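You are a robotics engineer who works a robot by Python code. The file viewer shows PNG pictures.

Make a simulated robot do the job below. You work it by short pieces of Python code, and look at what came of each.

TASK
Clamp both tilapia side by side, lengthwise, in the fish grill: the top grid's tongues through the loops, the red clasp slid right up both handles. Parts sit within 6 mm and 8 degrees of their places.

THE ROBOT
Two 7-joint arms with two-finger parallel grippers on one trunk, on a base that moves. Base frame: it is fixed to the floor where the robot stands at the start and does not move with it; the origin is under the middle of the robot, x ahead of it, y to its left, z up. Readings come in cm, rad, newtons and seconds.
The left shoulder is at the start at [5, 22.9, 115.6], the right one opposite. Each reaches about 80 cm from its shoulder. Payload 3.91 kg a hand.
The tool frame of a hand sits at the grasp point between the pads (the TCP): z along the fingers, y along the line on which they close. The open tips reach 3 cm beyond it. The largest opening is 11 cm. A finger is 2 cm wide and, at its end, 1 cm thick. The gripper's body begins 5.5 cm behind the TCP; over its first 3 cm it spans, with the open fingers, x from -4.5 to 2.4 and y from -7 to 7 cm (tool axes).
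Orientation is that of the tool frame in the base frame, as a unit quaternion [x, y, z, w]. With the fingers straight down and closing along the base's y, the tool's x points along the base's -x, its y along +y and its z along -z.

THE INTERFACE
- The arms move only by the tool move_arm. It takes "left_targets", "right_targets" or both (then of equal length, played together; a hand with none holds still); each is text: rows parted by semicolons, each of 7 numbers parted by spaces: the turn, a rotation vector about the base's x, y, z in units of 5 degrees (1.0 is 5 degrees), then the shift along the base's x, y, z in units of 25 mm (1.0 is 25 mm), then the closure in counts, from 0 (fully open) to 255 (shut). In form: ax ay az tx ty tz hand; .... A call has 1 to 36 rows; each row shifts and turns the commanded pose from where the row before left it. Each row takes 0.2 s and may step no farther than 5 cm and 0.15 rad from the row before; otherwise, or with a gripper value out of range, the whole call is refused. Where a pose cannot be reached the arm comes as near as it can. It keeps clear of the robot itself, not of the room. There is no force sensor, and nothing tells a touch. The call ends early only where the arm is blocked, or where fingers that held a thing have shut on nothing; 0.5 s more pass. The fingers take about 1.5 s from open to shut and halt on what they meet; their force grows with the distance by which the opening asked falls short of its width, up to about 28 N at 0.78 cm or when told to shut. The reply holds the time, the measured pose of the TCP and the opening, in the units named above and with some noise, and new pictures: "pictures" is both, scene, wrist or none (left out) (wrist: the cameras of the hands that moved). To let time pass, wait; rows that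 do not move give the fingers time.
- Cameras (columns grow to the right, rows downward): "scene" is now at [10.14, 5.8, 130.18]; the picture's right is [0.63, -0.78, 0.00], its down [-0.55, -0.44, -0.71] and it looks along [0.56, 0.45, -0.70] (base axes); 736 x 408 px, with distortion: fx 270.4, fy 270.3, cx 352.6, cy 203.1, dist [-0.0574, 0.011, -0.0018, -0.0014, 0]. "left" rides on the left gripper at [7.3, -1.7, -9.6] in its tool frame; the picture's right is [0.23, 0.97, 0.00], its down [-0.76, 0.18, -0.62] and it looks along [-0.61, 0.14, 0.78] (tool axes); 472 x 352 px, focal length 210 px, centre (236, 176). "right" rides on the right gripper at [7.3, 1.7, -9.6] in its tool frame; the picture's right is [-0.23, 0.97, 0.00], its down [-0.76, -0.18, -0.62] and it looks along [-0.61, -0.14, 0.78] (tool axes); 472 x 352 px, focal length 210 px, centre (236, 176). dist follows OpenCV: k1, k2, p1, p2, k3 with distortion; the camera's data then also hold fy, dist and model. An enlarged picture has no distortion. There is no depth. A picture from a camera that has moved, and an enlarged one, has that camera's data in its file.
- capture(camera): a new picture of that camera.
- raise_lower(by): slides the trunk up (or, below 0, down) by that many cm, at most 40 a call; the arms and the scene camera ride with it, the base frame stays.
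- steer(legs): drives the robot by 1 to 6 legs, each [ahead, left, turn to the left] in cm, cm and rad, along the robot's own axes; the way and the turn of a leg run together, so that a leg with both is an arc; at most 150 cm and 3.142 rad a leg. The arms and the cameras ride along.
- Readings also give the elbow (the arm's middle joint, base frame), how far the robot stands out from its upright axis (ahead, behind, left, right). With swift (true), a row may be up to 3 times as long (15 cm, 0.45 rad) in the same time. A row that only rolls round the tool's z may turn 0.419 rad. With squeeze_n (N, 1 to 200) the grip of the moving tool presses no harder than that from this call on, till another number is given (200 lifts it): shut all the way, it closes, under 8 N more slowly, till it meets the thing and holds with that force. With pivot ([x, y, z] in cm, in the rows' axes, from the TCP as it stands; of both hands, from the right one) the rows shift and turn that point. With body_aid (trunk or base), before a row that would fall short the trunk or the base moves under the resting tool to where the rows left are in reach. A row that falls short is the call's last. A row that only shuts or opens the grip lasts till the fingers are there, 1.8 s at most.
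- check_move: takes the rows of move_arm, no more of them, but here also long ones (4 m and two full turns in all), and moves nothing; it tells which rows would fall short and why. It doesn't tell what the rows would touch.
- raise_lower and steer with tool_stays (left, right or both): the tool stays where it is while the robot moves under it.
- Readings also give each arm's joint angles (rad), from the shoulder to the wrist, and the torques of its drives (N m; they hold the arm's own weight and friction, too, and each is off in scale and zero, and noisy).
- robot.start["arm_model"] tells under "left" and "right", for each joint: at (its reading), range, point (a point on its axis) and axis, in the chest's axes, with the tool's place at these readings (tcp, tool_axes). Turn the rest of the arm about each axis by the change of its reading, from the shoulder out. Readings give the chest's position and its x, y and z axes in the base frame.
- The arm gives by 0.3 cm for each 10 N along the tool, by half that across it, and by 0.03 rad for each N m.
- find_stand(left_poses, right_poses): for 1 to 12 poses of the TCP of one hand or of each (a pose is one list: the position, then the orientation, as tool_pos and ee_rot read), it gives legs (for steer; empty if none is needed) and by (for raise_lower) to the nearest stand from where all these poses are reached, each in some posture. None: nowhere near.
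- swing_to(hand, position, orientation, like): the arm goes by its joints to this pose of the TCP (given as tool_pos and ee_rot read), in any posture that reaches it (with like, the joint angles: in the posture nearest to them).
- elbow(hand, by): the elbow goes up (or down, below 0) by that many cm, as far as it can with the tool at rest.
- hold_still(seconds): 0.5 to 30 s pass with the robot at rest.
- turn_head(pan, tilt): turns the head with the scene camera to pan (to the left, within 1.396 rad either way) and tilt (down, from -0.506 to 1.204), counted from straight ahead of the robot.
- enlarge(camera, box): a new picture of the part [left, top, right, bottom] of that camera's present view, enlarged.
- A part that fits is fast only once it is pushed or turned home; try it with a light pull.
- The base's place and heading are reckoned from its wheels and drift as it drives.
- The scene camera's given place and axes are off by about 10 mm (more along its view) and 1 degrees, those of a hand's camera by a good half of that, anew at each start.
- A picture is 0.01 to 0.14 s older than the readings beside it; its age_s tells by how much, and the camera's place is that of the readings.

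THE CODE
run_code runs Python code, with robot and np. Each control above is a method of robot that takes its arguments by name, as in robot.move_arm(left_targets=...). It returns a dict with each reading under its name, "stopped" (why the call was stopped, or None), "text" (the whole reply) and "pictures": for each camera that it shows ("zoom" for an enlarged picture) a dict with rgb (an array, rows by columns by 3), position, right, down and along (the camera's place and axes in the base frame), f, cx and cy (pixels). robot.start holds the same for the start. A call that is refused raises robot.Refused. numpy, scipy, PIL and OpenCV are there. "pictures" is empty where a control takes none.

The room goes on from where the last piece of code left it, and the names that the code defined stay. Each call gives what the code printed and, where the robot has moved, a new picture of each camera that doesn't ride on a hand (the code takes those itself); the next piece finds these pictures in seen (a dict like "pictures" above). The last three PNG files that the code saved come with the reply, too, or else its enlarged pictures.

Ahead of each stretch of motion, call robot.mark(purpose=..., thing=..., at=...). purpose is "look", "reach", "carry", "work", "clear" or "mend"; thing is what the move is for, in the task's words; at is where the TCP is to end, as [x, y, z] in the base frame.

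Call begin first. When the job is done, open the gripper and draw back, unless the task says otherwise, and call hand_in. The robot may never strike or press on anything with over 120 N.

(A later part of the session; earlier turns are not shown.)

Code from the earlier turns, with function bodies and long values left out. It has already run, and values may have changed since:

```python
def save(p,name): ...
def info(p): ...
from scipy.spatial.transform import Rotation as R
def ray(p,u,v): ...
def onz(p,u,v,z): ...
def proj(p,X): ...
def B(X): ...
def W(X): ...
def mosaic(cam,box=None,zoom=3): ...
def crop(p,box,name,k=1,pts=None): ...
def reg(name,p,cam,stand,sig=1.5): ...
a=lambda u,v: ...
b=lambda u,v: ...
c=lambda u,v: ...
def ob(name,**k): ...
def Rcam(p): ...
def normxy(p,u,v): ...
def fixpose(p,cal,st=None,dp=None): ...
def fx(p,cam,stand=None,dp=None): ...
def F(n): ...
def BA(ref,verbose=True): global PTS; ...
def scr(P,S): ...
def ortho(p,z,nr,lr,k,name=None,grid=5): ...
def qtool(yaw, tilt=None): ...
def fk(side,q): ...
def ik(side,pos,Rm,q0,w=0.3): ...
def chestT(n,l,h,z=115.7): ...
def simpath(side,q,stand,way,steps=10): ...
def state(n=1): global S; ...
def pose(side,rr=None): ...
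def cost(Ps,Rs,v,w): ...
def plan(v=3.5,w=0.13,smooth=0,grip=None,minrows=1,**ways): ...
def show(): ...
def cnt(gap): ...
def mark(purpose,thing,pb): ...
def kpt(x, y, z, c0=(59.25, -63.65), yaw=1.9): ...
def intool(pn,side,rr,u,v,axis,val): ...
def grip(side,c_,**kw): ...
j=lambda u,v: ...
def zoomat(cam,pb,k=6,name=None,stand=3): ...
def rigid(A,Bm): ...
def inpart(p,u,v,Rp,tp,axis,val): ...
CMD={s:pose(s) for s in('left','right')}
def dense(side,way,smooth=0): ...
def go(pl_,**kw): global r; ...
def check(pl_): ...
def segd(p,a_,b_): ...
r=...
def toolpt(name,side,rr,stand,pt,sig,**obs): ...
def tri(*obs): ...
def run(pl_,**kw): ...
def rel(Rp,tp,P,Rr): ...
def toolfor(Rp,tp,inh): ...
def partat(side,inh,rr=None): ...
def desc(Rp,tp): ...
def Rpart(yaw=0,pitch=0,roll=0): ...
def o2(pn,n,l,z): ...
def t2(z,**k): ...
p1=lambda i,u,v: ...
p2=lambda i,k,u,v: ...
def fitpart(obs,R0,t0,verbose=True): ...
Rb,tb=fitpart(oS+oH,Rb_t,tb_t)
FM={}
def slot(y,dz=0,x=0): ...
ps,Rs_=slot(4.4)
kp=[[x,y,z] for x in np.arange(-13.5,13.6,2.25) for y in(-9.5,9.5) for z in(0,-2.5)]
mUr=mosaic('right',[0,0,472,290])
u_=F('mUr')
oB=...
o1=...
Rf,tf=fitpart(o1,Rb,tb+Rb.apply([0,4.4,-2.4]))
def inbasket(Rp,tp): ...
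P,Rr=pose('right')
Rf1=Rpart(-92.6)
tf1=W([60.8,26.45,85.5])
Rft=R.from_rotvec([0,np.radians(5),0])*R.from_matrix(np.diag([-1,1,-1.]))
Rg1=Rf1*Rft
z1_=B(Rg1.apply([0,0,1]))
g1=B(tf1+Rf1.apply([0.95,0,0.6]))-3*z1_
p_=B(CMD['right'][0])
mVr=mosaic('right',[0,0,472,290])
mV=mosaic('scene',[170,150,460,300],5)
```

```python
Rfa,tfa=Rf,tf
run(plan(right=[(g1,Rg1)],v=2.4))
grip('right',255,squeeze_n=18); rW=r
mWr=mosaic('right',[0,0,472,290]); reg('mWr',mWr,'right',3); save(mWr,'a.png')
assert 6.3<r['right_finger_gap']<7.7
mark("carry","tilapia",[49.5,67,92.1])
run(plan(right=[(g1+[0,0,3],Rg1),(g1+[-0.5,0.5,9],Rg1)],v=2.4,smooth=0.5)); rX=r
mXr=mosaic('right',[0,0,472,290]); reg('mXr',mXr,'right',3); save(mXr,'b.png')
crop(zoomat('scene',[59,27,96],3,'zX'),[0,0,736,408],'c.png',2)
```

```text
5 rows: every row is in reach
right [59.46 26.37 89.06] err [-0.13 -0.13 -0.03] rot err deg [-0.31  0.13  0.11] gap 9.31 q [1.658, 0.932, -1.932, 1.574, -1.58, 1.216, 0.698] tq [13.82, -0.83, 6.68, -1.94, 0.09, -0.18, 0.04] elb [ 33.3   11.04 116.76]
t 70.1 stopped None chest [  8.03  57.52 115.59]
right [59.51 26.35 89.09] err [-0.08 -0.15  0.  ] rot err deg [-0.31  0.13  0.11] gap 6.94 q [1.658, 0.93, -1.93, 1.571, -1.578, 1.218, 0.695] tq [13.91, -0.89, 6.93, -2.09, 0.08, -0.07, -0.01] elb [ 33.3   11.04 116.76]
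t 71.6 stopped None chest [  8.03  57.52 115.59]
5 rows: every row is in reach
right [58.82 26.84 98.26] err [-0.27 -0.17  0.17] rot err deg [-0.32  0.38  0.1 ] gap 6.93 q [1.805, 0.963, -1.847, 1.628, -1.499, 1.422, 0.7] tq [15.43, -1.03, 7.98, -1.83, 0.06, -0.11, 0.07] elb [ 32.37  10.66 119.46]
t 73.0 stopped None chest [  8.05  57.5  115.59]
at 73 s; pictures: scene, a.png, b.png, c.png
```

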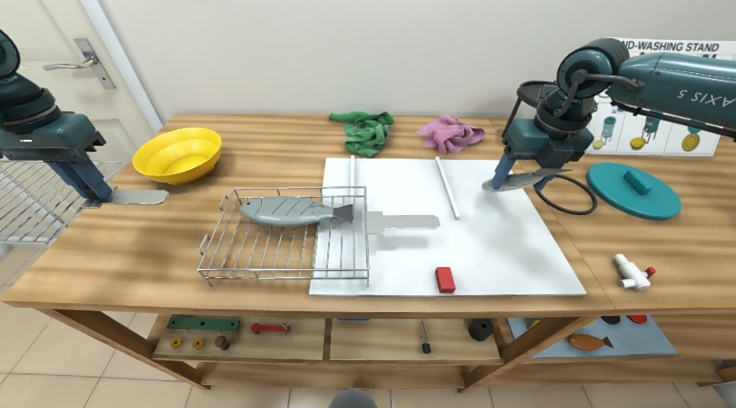

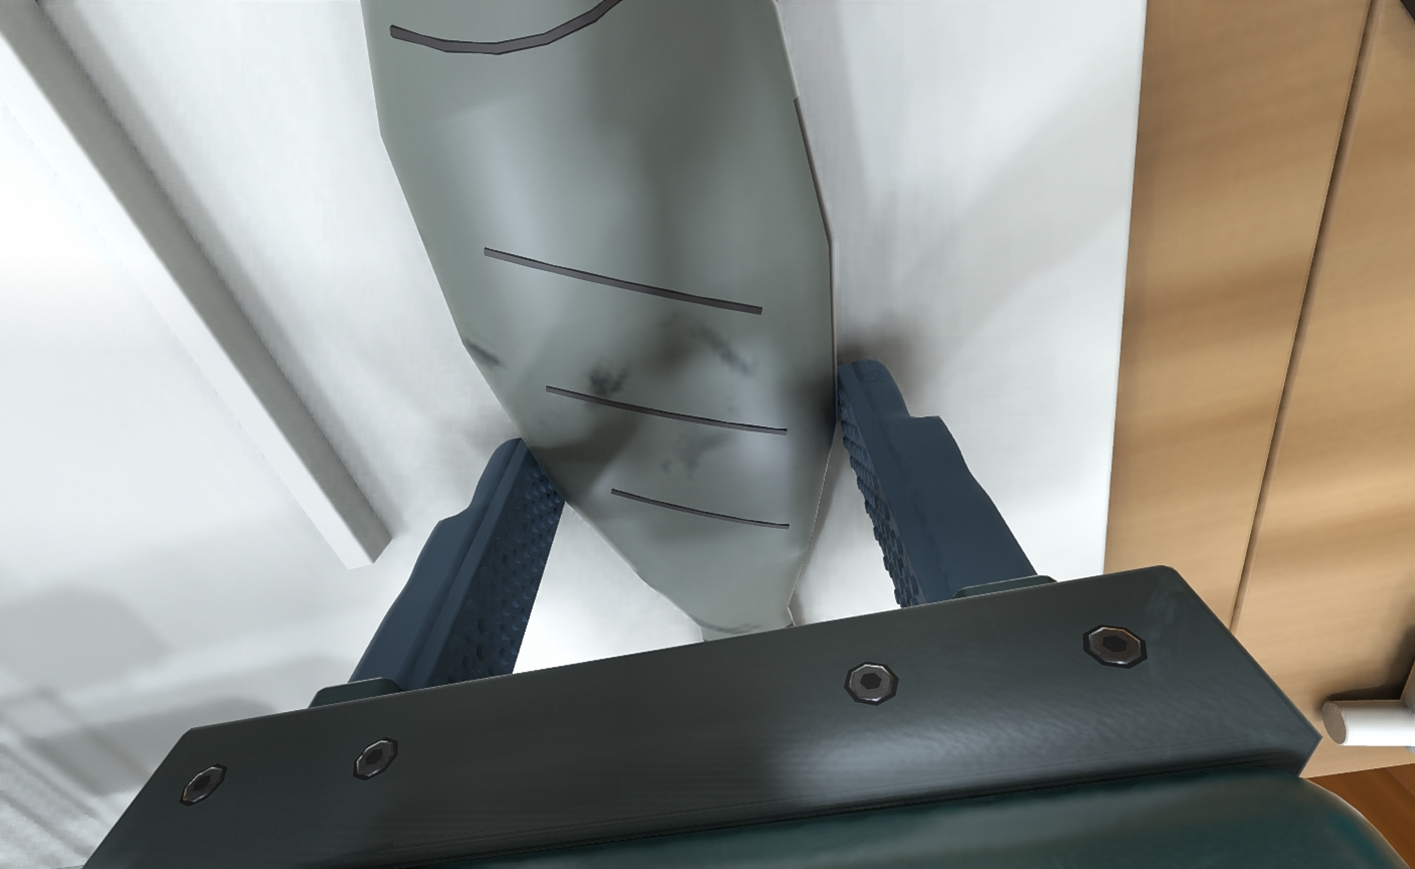

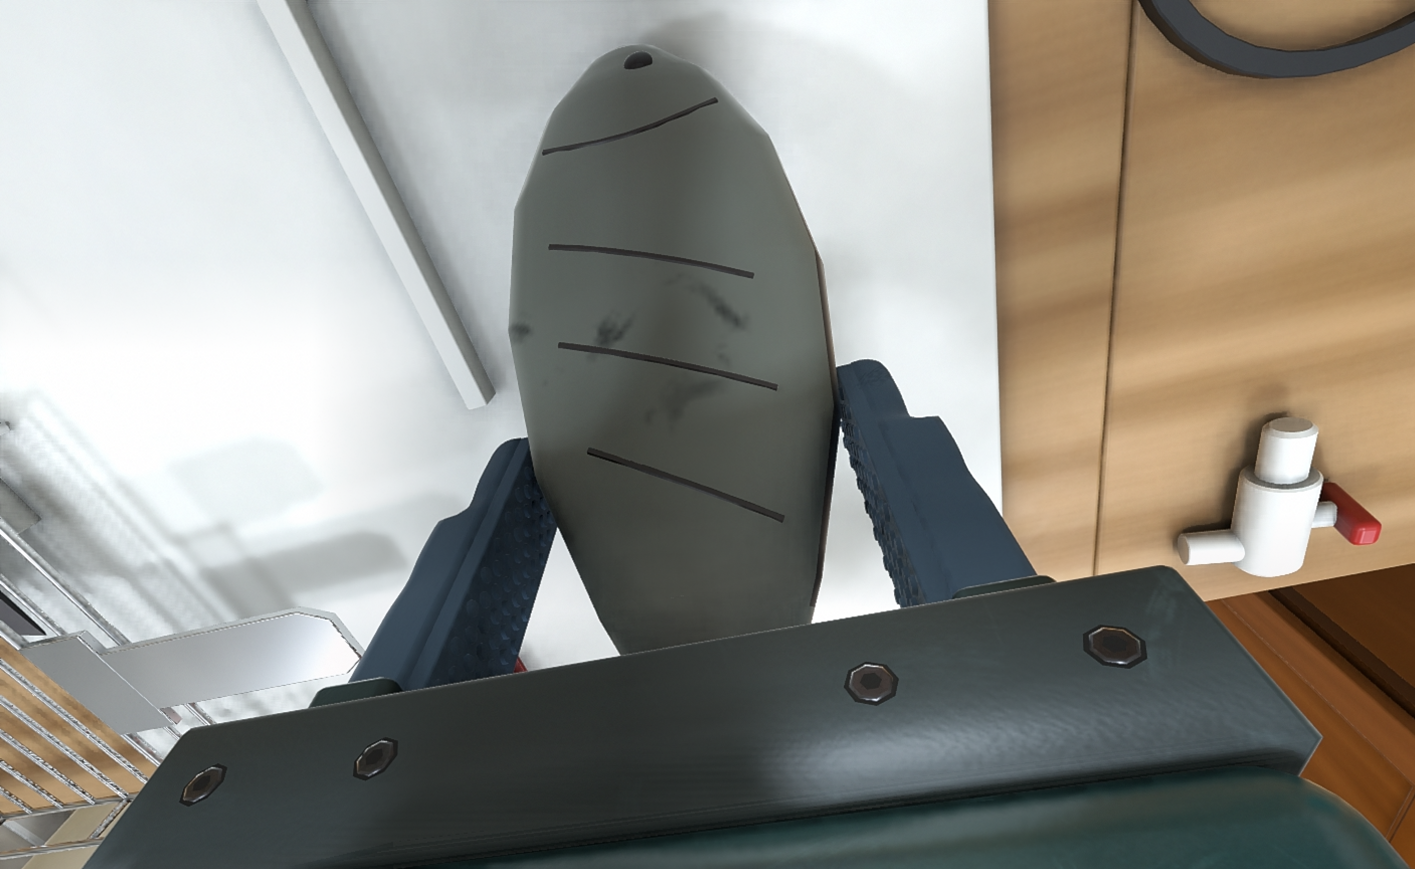

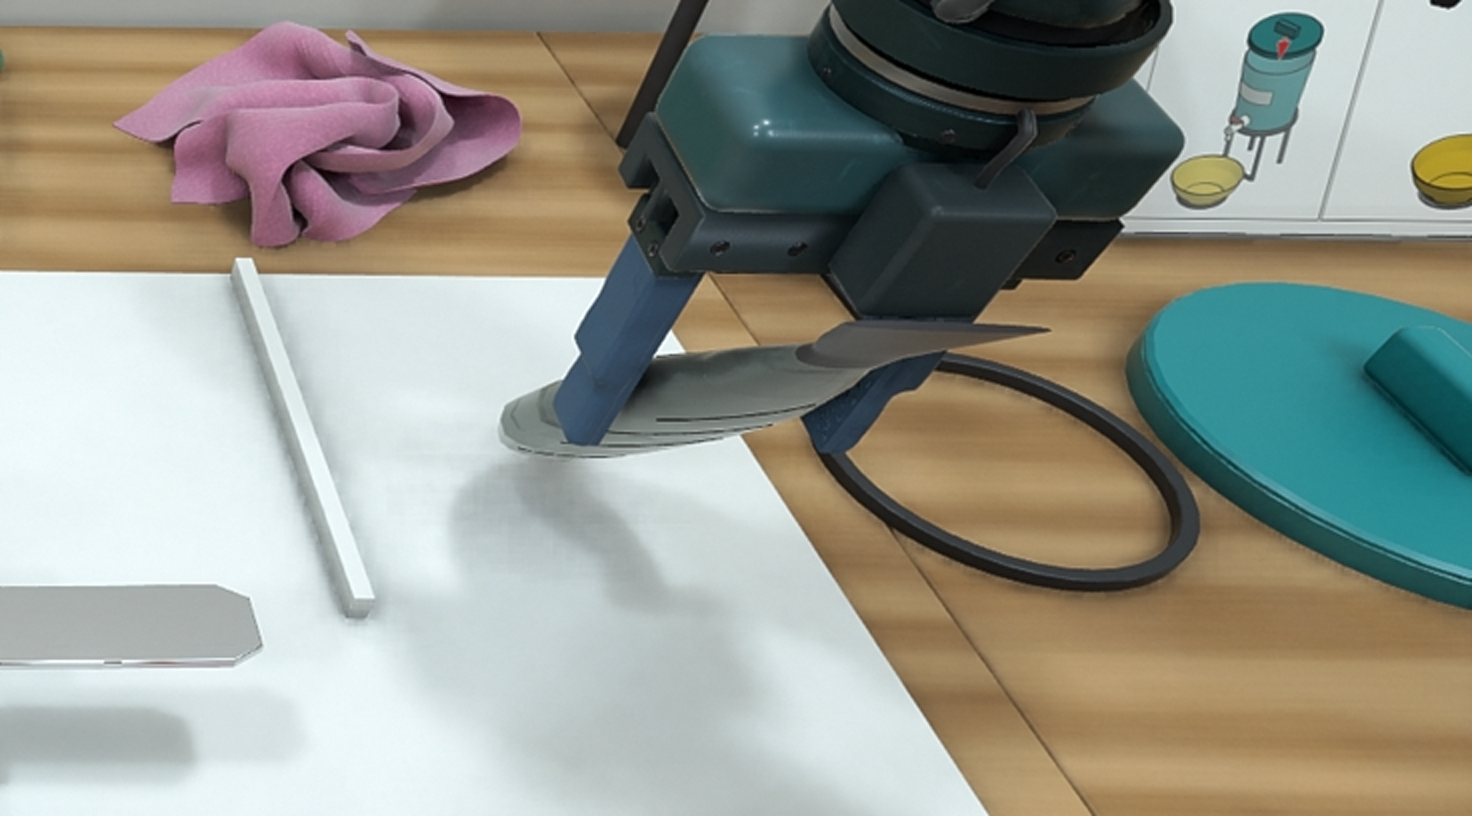

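```python
x_=F('mXr'); zx=F('zX')
o1=[(x_,FM[k],uv) for k,uv in dict(eye=(638,60),gl=(543,153),gr=(717,101),c1l=(549,247),c1r=(754,275),c2l=(559,346),c3l=(588,452),c3r=(784,519)).items()]
Rf,tf=fitpart(o1+[(zx,FM['tl'],(845/2,321/2)),(zx,FM['tr'],(1051/2,329/2))],Rpart(-92.6,50),W([60,26.5,94]))
P,Rr=pose('right'); nose=B(tf+Rf.apply([-11,0,2.0])); print('nose',nose)
piv=B(tf+Rf.apply([0,0,1.3])); print('pivot',piv,'in tool',Rr.inv().apply(W(piv)-P))
```

```text
c [59.29 26.82 94.97] yaw -91.17 pitch(handle up) 54.70 roll(back up) -0.81 res [2.8, 0.1, 3.9, 1.1, 1.2, 0.4, 0.3, 1.1, 0.8, 1.3]
nose [67.27 26.61 87.15]
pivot [60.35 26.77 95.73] in tool [ 1.32 -0.01  2.65]
at 73 s; pictures: none, as the robot has not moved
```

```python
p_=B(CMD['right'][0]); way=[(p_+[0,0,-1.2],Rg1)]
for th in (40,30,20,12):
    way.append((p_+[-11*(np.cos(np.radians(th))-np.cos(np.radians(50))),0,-1.2+11*(np.sin(np.radians(th))-np.sin(np.radians(50)))],Rg1))
way.append((np.array([p_[0]-4.1,p_[1],89.3]),Rg1)); print([w[0] for w in way])
mark("mend","tilapia",way[-1][0])
run(plan(right=way,v=1.6,smooth=0.4)); rY=r
mYr=mosaic('right',[0,0,472,290]); reg('mYr',mYr,'right',3); save(mYr,'a.png')
crop(zoomat('scene',[55,27,88],3,'zY'),[0,0,736,408],'c.png',2)
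```

```text
[array([59.09, 27.  , 96.89]), array([57.73, 27.  , 95.53]), array([56.63, 27.  , 93.96]), array([55.82, 27.  , 92.22]), array([55.4 , 27.  , 90.75]), array([54.99, 27.  , 89.3 ])]
8 rows: every row is in reach
right [54.93 26.97 89.34] err [-0.06 -0.04  0.04] rot err deg [-0.34  0.02 -0.  ] gap 6.93 q [1.677, 1.044, -1.941, 1.792, -1.648, 1.234, 0.812] tq [13.25, -0.46, 6.93, -1.57, 0.23, 0.11, -0.05] elb [ 30.51   8.92 116.49]
t 74.9 stopped None chest [  8.2   57.5  115.62]
at 75 s; pictures: scene, a.png, c.png
```

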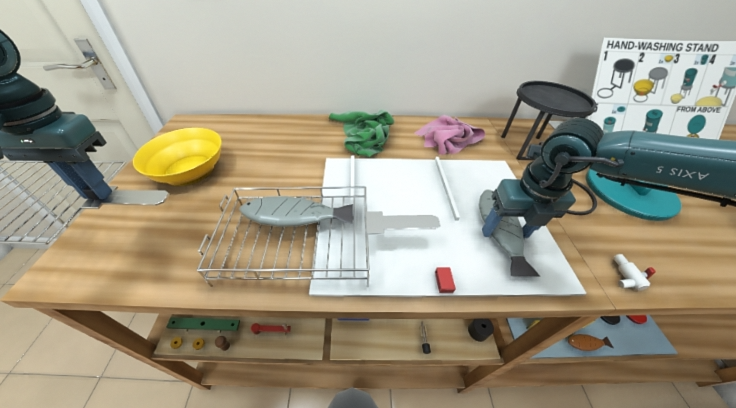

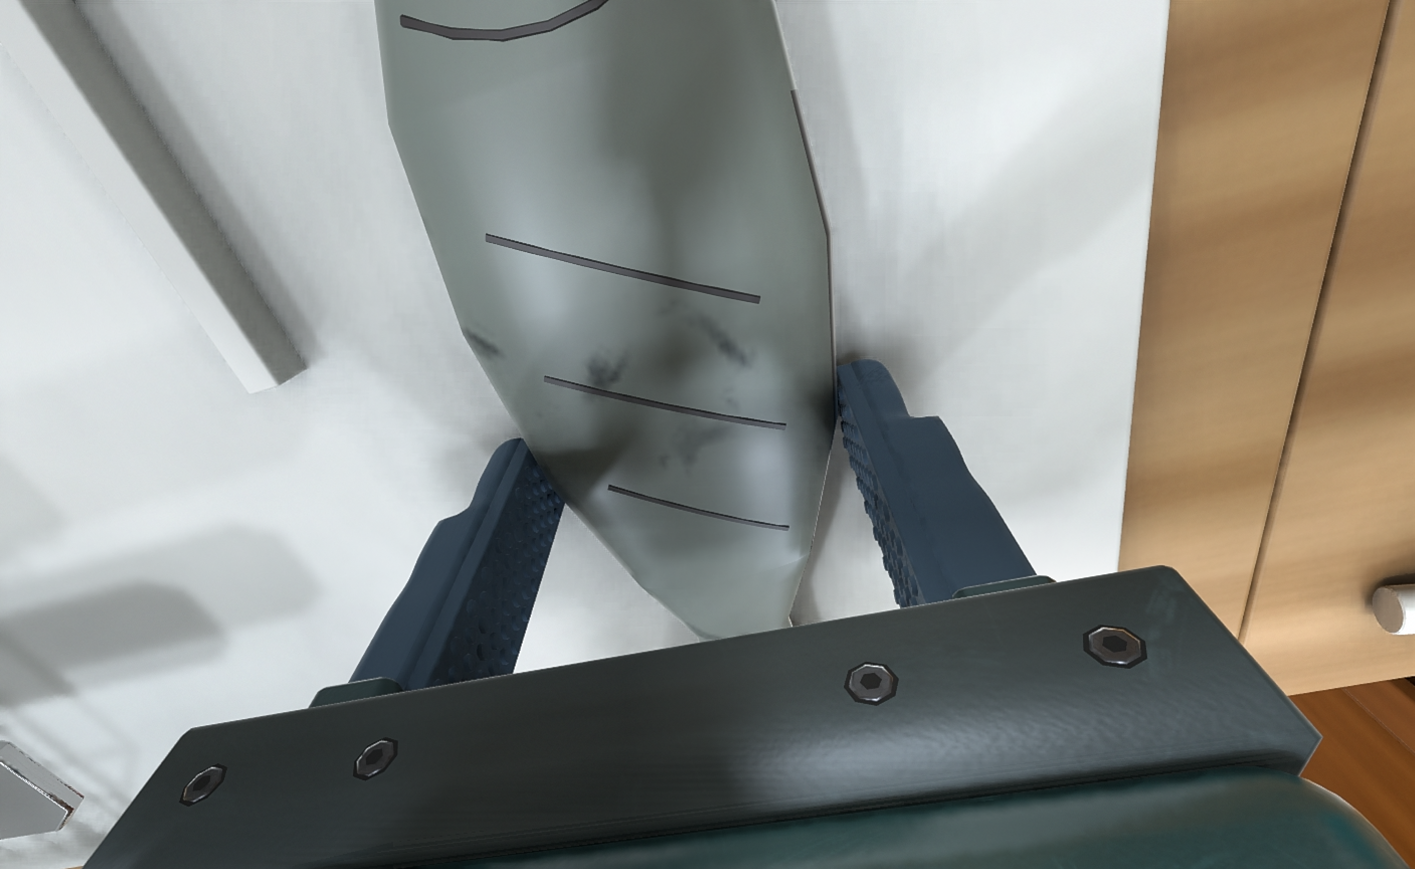

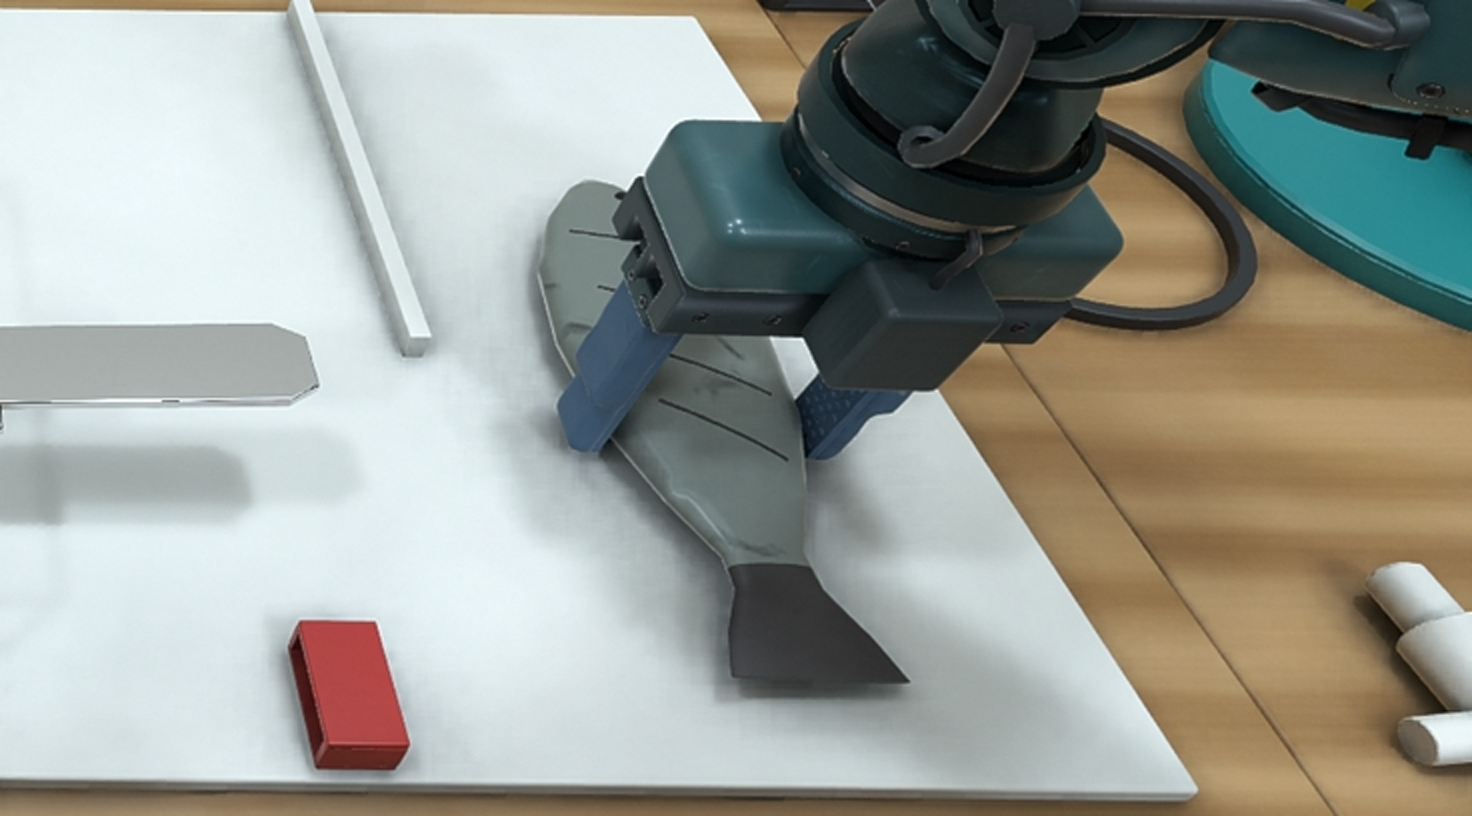

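```python
y_=F('mYr'); zy=F('zY')
o1=[(y_,FM[k],uv) for k,uv in dict(gl=(401,21),c1l=(486,238),c1r=(760,299),c2l=(545,379),c3l=(609,487),c3r=(789,528)).items()]
Rf,tf=fitpart(o1+[(zy,FM['tl'],(731/2,677/2)),(zy,FM['tr'],(910/2,682/2)),(zy,FM['gl'],(569/2,231/2)),(zy,FM['c3r'],(788/2,460/2))],Rpart(-92.6,3),W([56,27,86]))
wp=B(tf+Rf.apply([-2.3,0,1.4])); print(wp)
g1=np.array([wp[0],wp[1],86.25])-3*z1_; print(g1)
mark("mend","tilapia",g1)
grip('right',cnt(8.8))
run(plan(right=[(g1,Rg1)],v=1.5))
grip('right',255,squeeze_n=18); rZ=r
assert 7.2<r['right_finger_gap']<7.8
mark("carry","tilapia",[49.5,70.4,92.1])
run(plan(right=[(g1+[0,0,3],Rg1),(g1+[-0.5,0.5,9],Rg1)],v=2.4,smooth=0.5)); rZ=r
mZr=mosaic('right',[0,0,472,290]); reg('mZr',mZr,'right',3); save(mZr,'b.png')
crop(zoomat('scene',[57,27,96],3,'zZ'),[0,0,736,408],'c.png',2)
```

```text
c [56.18 26.76 85.75] yaw -91.92 pitch(handle up) 3.97 roll(back up) 0.53 res [0.3, 0.8, 0.3, 0.7, 0.1, 0.8, 1.5, 0.9, 0.5, 0.4]
[58.57 26.7  86.99]
[58.31 26.71 89.24]
right [54.93 26.97 89.34] err [-0.06 -0.03  0.04] rot err deg [-0.37  0.28  0.1 ] gap 8.82 q [1.677, 1.044, -1.941, 1.791, -1.648, 1.234, 0.812] tq [12.43, -0.81, 6.8, -1.32, 0.1, -0.04, 0.01] elb [ 30.51   8.92 116.49]
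t 75.7 stopped None chest [  8.18  57.5  115.62]
4 rows: every row is in reach
right [58.16 26.64 89.3 ] err [-0.15 -0.06  0.06] rot err deg [-0.26  0.23  0.11] gap 8.82 q [1.653, 0.963, -1.915, 1.637, -1.604, 1.232, 0.733] tq [14.14, -0.75, 6.99, -1.73, 0.09, 0.05, 0.01] elb [ 32.67  10.48 116.59]
t 76.9 stopped None chest [  8.2   57.5  115.62]
right [58.13 26.67 89.31] err [-0.18 -0.04  0.07] rot err deg [-0.16  0.19  0.11] gap 7.52 q [1.651, 0.965, -1.913, 1.639, -1.602, 1.23, 0.733] tq [13.3, -0.26, 6.85, -1.57, 0.25, 0.06, -0.1] elb [ 32.76  10.62 116.49]
t 77.9 stopped None chest [  8.2   57.49 115.62]
5 rows: every row is in reach
right [57.72 26.99 98.37] err [-0.09 -0.22  0.13] rot err deg [-0.16  0.19  0.11] gap 7.52 q [1.829, 0.991, -1.862, 1.688, -1.497, 1.421, 0.73] tq [14.12, -1.82, 7.52, -2.35, 0.0, -0.16, 0.0] elb [ 31.66   9.81 119.44]
t 79.5 stopped None chest [  8.2   57.5  115.58]
at 79 s; pictures: scene, b.png, c.png
```

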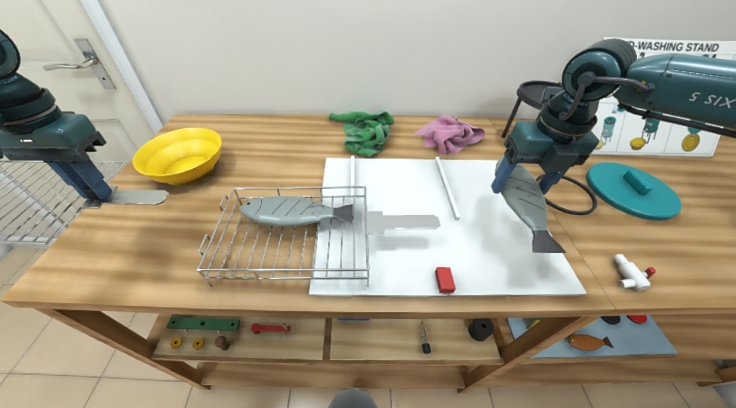

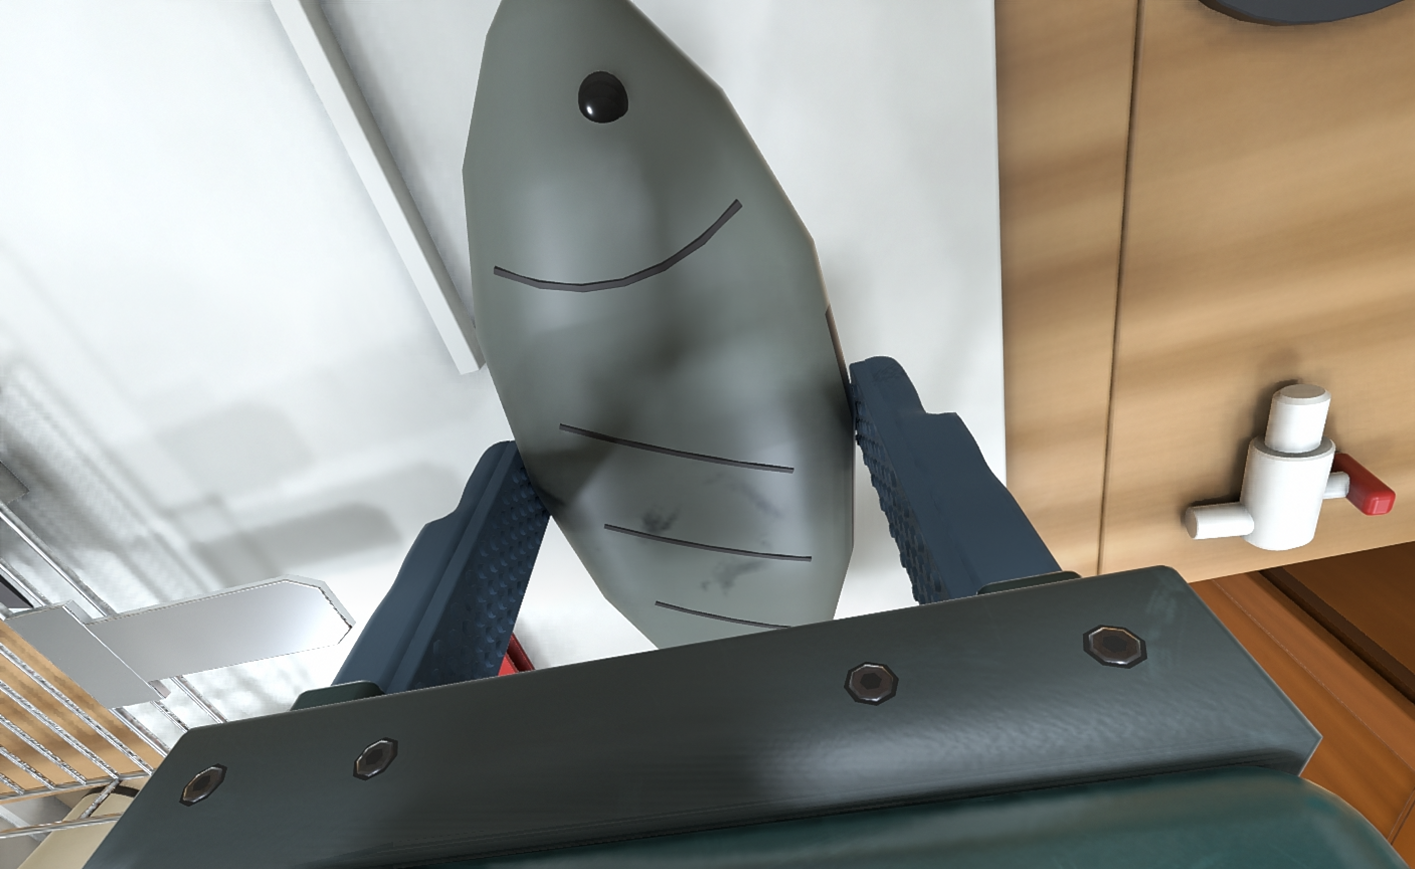

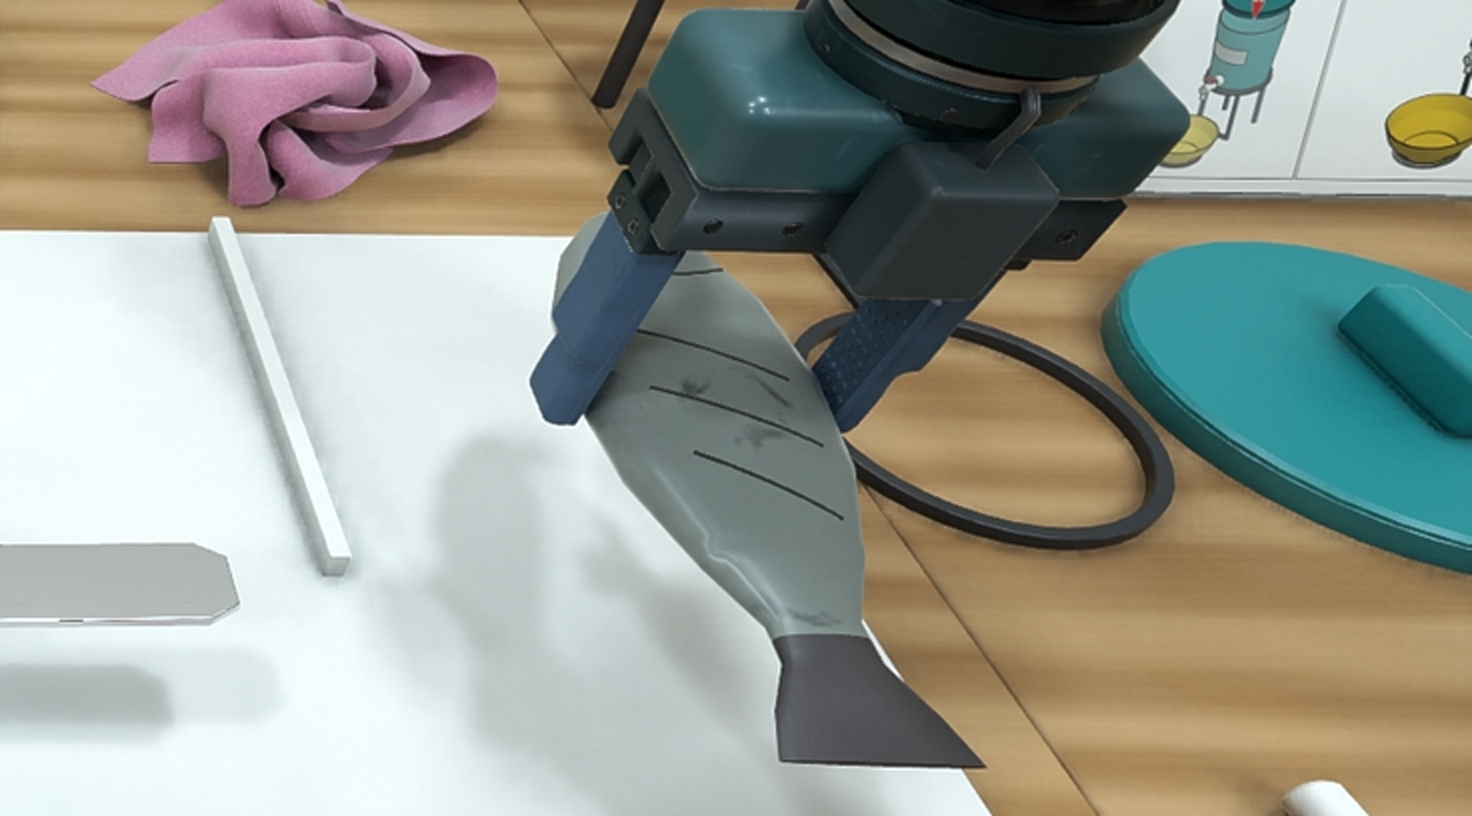

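```python
z_=F('mZr'); zz=F('zZ')
o1=[(z_,FM[k],uv) for k,uv in dict(eye=(603,97),gl=(494,270),gr=(740,203),c1l=(560,427),c1r=(794,470),c2l=(604,526),c3l=(656,604)).items()]
Rf,tf=fitpart(o1+[(zz,FM[k],(u/2,v/2)) for k,(u,v) in dict(tl=(780,761),tr=(986,767),c3l=(694,452),c3r=(843,519),c2l=(650,387),c1r=(789,379)).items()],Rpart(-92.6,0),W([55.6,27,94.5]))
Fin=rel(Rf,tf,*pose('right',rZ)); print('widest point in tool',Fin[1]+Fin[0].apply([-2.45,0,1.5]))
def slot(y,dz=0,x=0,roll=0):
    Rp=Rb*R.from_rotvec([np.radians(roll),0,0]); c_=tb+Rb.apply([x,y,-2.375+dz+1.5])
    return toolfor(Rp,c_-Rp.apply([0,0,1.5]),Fin)
def fingers(pb_,Rr,gap=7.52,t=1.1):
    return [Rb.inv().apply(W(pb_)+Rr.apply([0,s_*(gap/2+t),z])-tb).round(2).tolist() for s_,z in((-1,3),(-1,.4),(1,3))]
for a_ in[(-3.9,3,0,4),(-3.9,1.55,0,4),(-4.3,1.2,0,1),(-4.33,-0.1,0,0)]: print(a_,fingers(*slot(*a_)))
ps,Rs_=slot(-3.9,3,0,4)
run(plan(right=[(ps+[0.5,-6,4],Rs_),(ps,Rs_)],v=3.2,w=0.11,smooth=1.2)); r1=r
m1r=mosaic('right',[0,0,472,290]); reg('m1r',m1r,'right',3)
crop(m1r,[0,0,1415,860],'a.png',1,proj(F('m1r'),np.vstack([tb+Rb.apply(kp),tfa+Rfa.apply(list(FM.values())+[[-2.45,-3.77,1.5]])])))
print(fingers(B(pose('right')[0]),pose('right')[1]))
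```

```text
c [55.61 27.11 94.55] yaw -92.16 pitch(handle up) 0.29 roll(back up) 0.77 res [1.9, 0.7, 1.9, 0.8, 1.4, 1.7, 0.8, 1.8, 1.5, 1.4, 0.4, 1.3, 1.1]
widest point in tool [ 0.16 -0.07  2.36]
(-3.9, 3, 0, 4) [[-2.38, -8.65, 1.19], [-2.15, -8.8, 3.77], [-2.32, 1.06, 1.76]]
(-3.9, 1.55, 0, 4) [[-2.38, -8.65, -0.26], [-2.15, -8.8, 2.32], [-2.32, 1.06, 0.31]]
(-4.3, 1.2, 0, 1) [[-2.38, -9.09, -0.36], [-2.15, -9.11, 2.23], [-2.32, 0.63, -0.3]]
(-4.33, -0.1, 0, 0) [[-2.38, -9.13, -1.58], [-2.15, -9.1, 1.01], [-2.32, 0.59, -1.68]]
18 rows: every row is in reach
right [49.72 70.31 95.29] err [-0.13 -0.24 -0.01] rot err deg [ 0.2  -0.31 -0.24] gap 7.52 q [1.679, -0.096, -1.738, 1.396, -1.496, 1.354, -0.065] tq [15.99, 0.57, 7.47, -1.89, 0.03, -0.22, 0.01] elb [ 43.93  39.97 118.43]
t 83.5 stopped None chest [  8.2   57.5  115.62]
[[-2.18, -8.75, 1.15], [-1.94, -8.92, 3.73], [-2.07, 0.95, 1.77]]
at 83 s; pictures: scene, a.png
```

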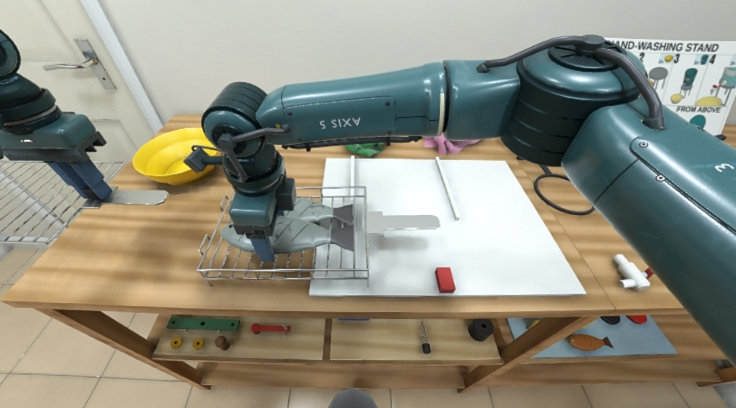

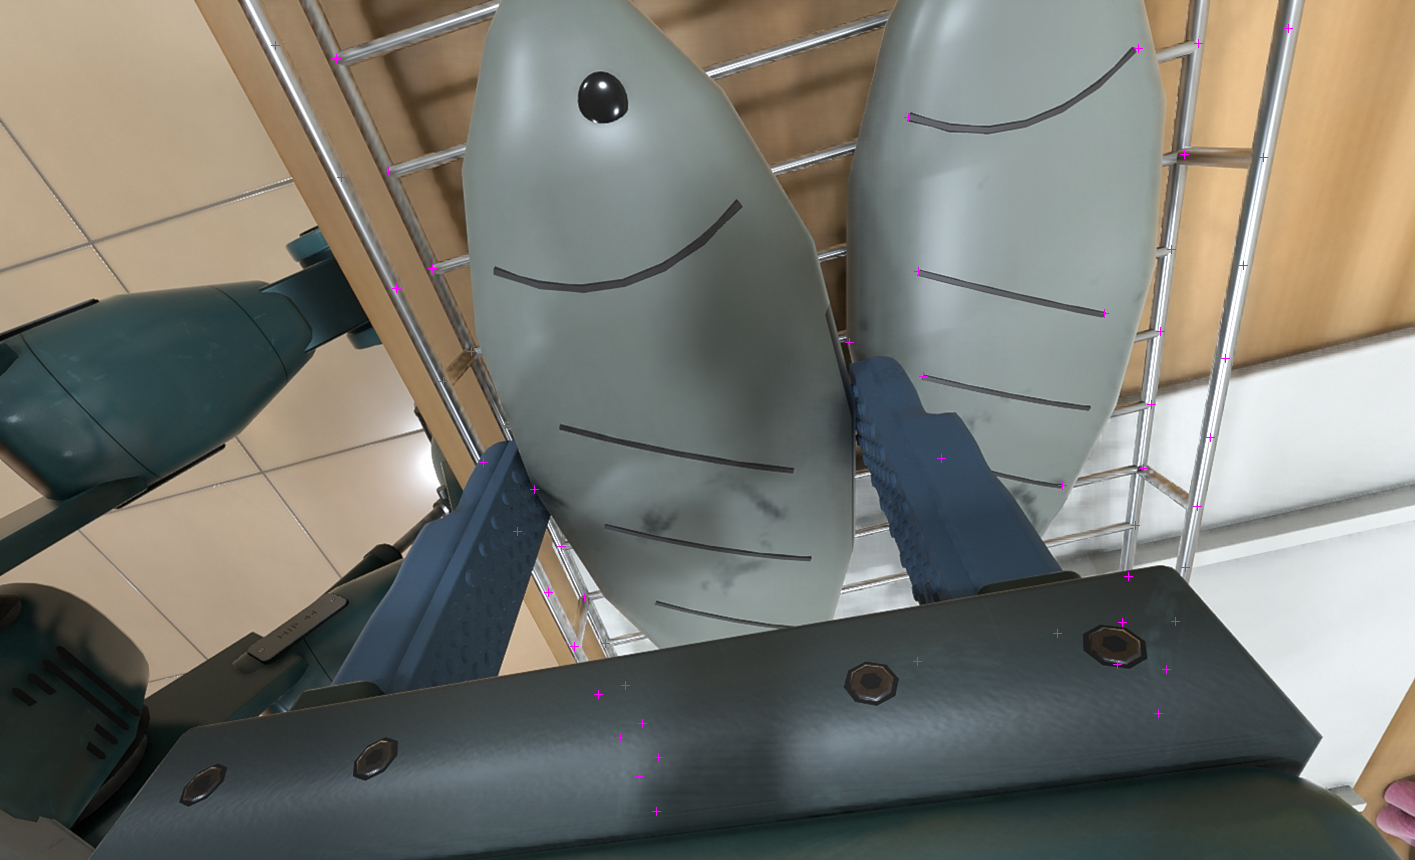

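```python
run(plan(right=[slot(-3.9,1.35,-.12,4),slot(-4.33,1.1,-.12,1),slot(-4.36,-0.2,-.12,0)],v=0.7,w=0.04))
P,Rr=pose('right'); print(fingers(B(P),Rr))
if P[2]-CMD['right'][0][2]<0.45:
    mark("clear","tilapia",slot(-4.36,5)[0])
    grip('right',cnt(7.93))
r2=r
m2r=mosaic('right',[0,0,472,290]); reg('m2r',m2r,'right',3)
crop(m2r,[0,0,1415,860],'a.png',1,proj(F('m2r'),np.vstack([tb+Rb.apply(kp),tfa+Rfa.apply(list(FM.values())+[[-2.45,-3.77,1.5]])])))
```

```text
7 rows: every row is in reach
right [49.52 70.48 92.08] err [-0.04 -0.08 -0.02] rot err deg [-0.18 -0.34  0.14] gap 7.52 q [1.606, -0.113, -1.759, 1.335, -1.482, 1.337, -0.113] tq [15.92, -0.31, 7.27, -1.85, 0.11, -0.17, 0.01] elb [ 43.74  40.27 116.12]
t 85.2 stopped None chest [  8.2   57.5  115.62]
[[-2.4, -9.19, -1.73], [-2.18, -9.18, 0.86], [-2.36, 0.53, -1.77]]
right [49.44 70.49 92.08] err [-0.12 -0.08 -0.02] rot err deg [-0.03 -0.4   0.14] gap 7.91 q [1.606, -0.113, -1.759, 1.337, -1.482, 1.337, -0.11] tq [15.19, 0.0, 6.54, -1.6, 0.16, -0.06, 0.03] elb [ 43.74  40.27 116.12]
t 85.8 stopped None chest [  8.18  57.5  115.62]
at 86 s; pictures: scene, a.png
```

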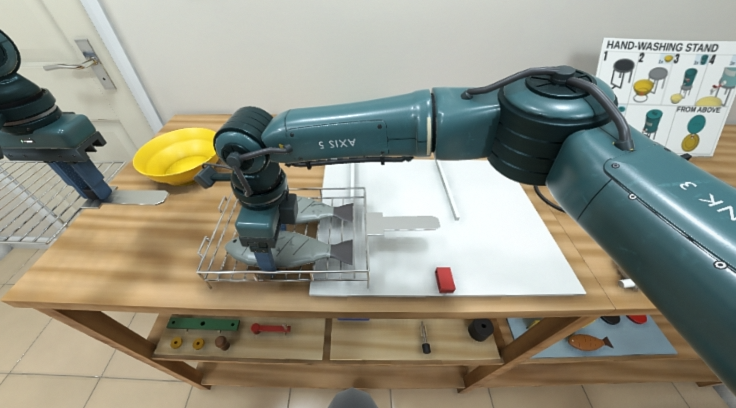

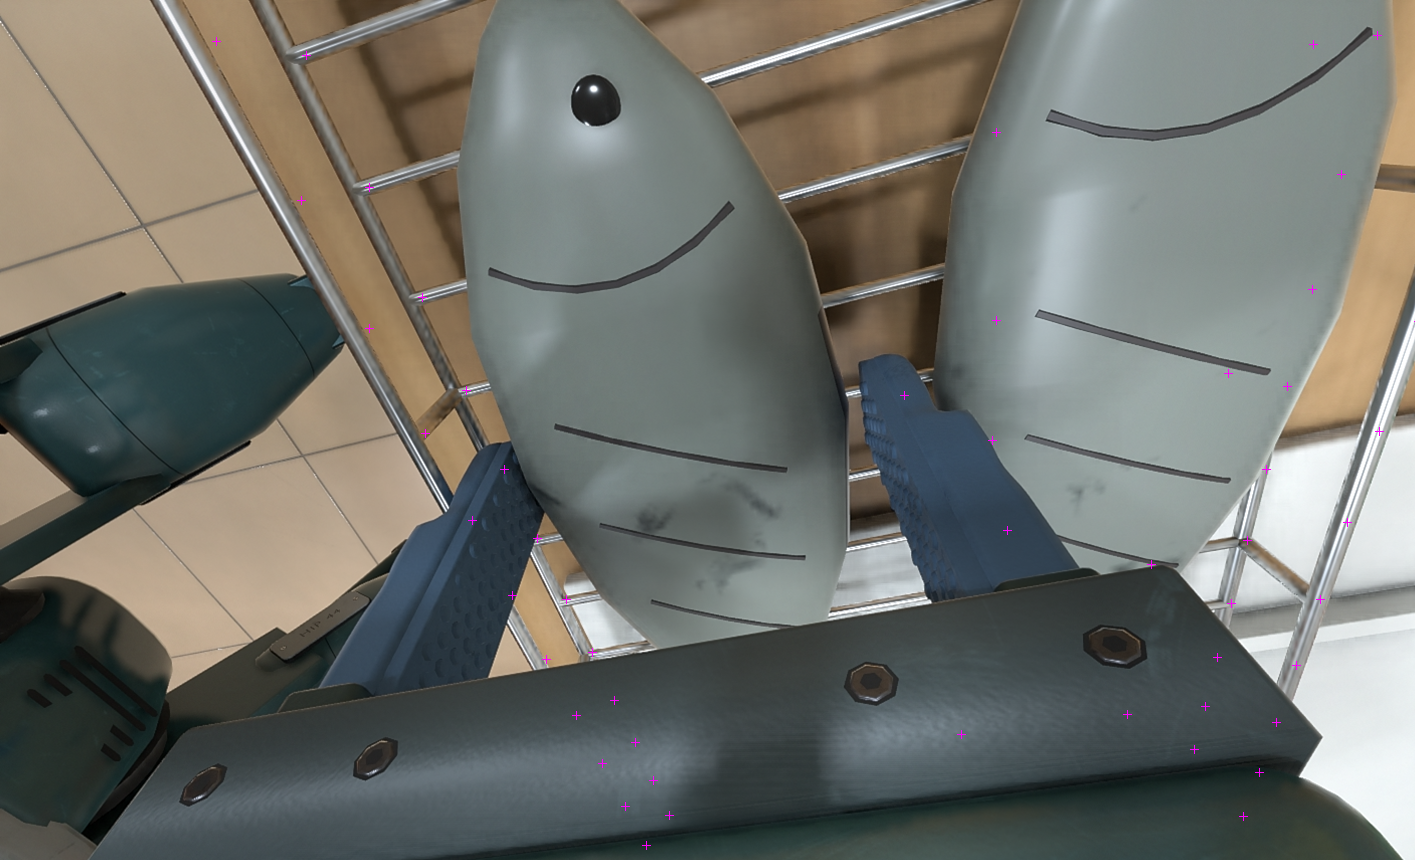

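```python
p_=B(CMD['right'][0]); R_=CMD['right'][1]
Rc_=qtool(-91.2); gc=np.array([44.98,41.4,88.8])
mark("reach","red clasp",gc)
Pa=plan(right=[(p_+[0.05,0,0.5],R_)],v=1)
sv=CMD['right']; CMD['right']=(W(p_+[0.05,0,0.5]),R_)
Pb=plan(right=[(p_+[0.1,0,4.2],R_),(p_+[-0.5,-4,6],R_),(gc+[0,2,9],Rc_),(gc+[0,0,6],Rc_)],v=3,smooth=0.7,grip={'right':lambda u:cnt(7.93) if u<0.2 else cnt(6)})
CMD['right']=sv
run({'right_targets':Pa['right_targets']+Pb['right_targets']}); r3=r
m3r=mosaic('right',[0,0,472,290]); reg('m3r',m3r,'right',3)
m3=mosaic('scene',[170,150,460,300],5); reg('m3',m3,'scene',3)
save(m3,'a.png'); save(m3r,'b.png')
crop(zoomat('right',[45,41.56,86.5],6,'z3r'),[0,0,472,352],'c.png',2.5)
```

```text
14 rows: every row is in reach
right [44.76 41.37 94.87] err [-0.22 -0.03  0.07] rot err deg [ 0.09 -0.21  0.03] gap 6.13 q [1.744, 0.834, -1.827, 2.166, -1.55, 1.396, -0.227] tq [11.7, -0.4, 6.02, -1.62, 0.13, -0.02, -0.04] elb [ 35.42  13.08 118.94]
t 89.1 stopped None chest [  8.18  57.5  115.67]
at 89 s; pictures: scene, a.png, b.png, c.png
```

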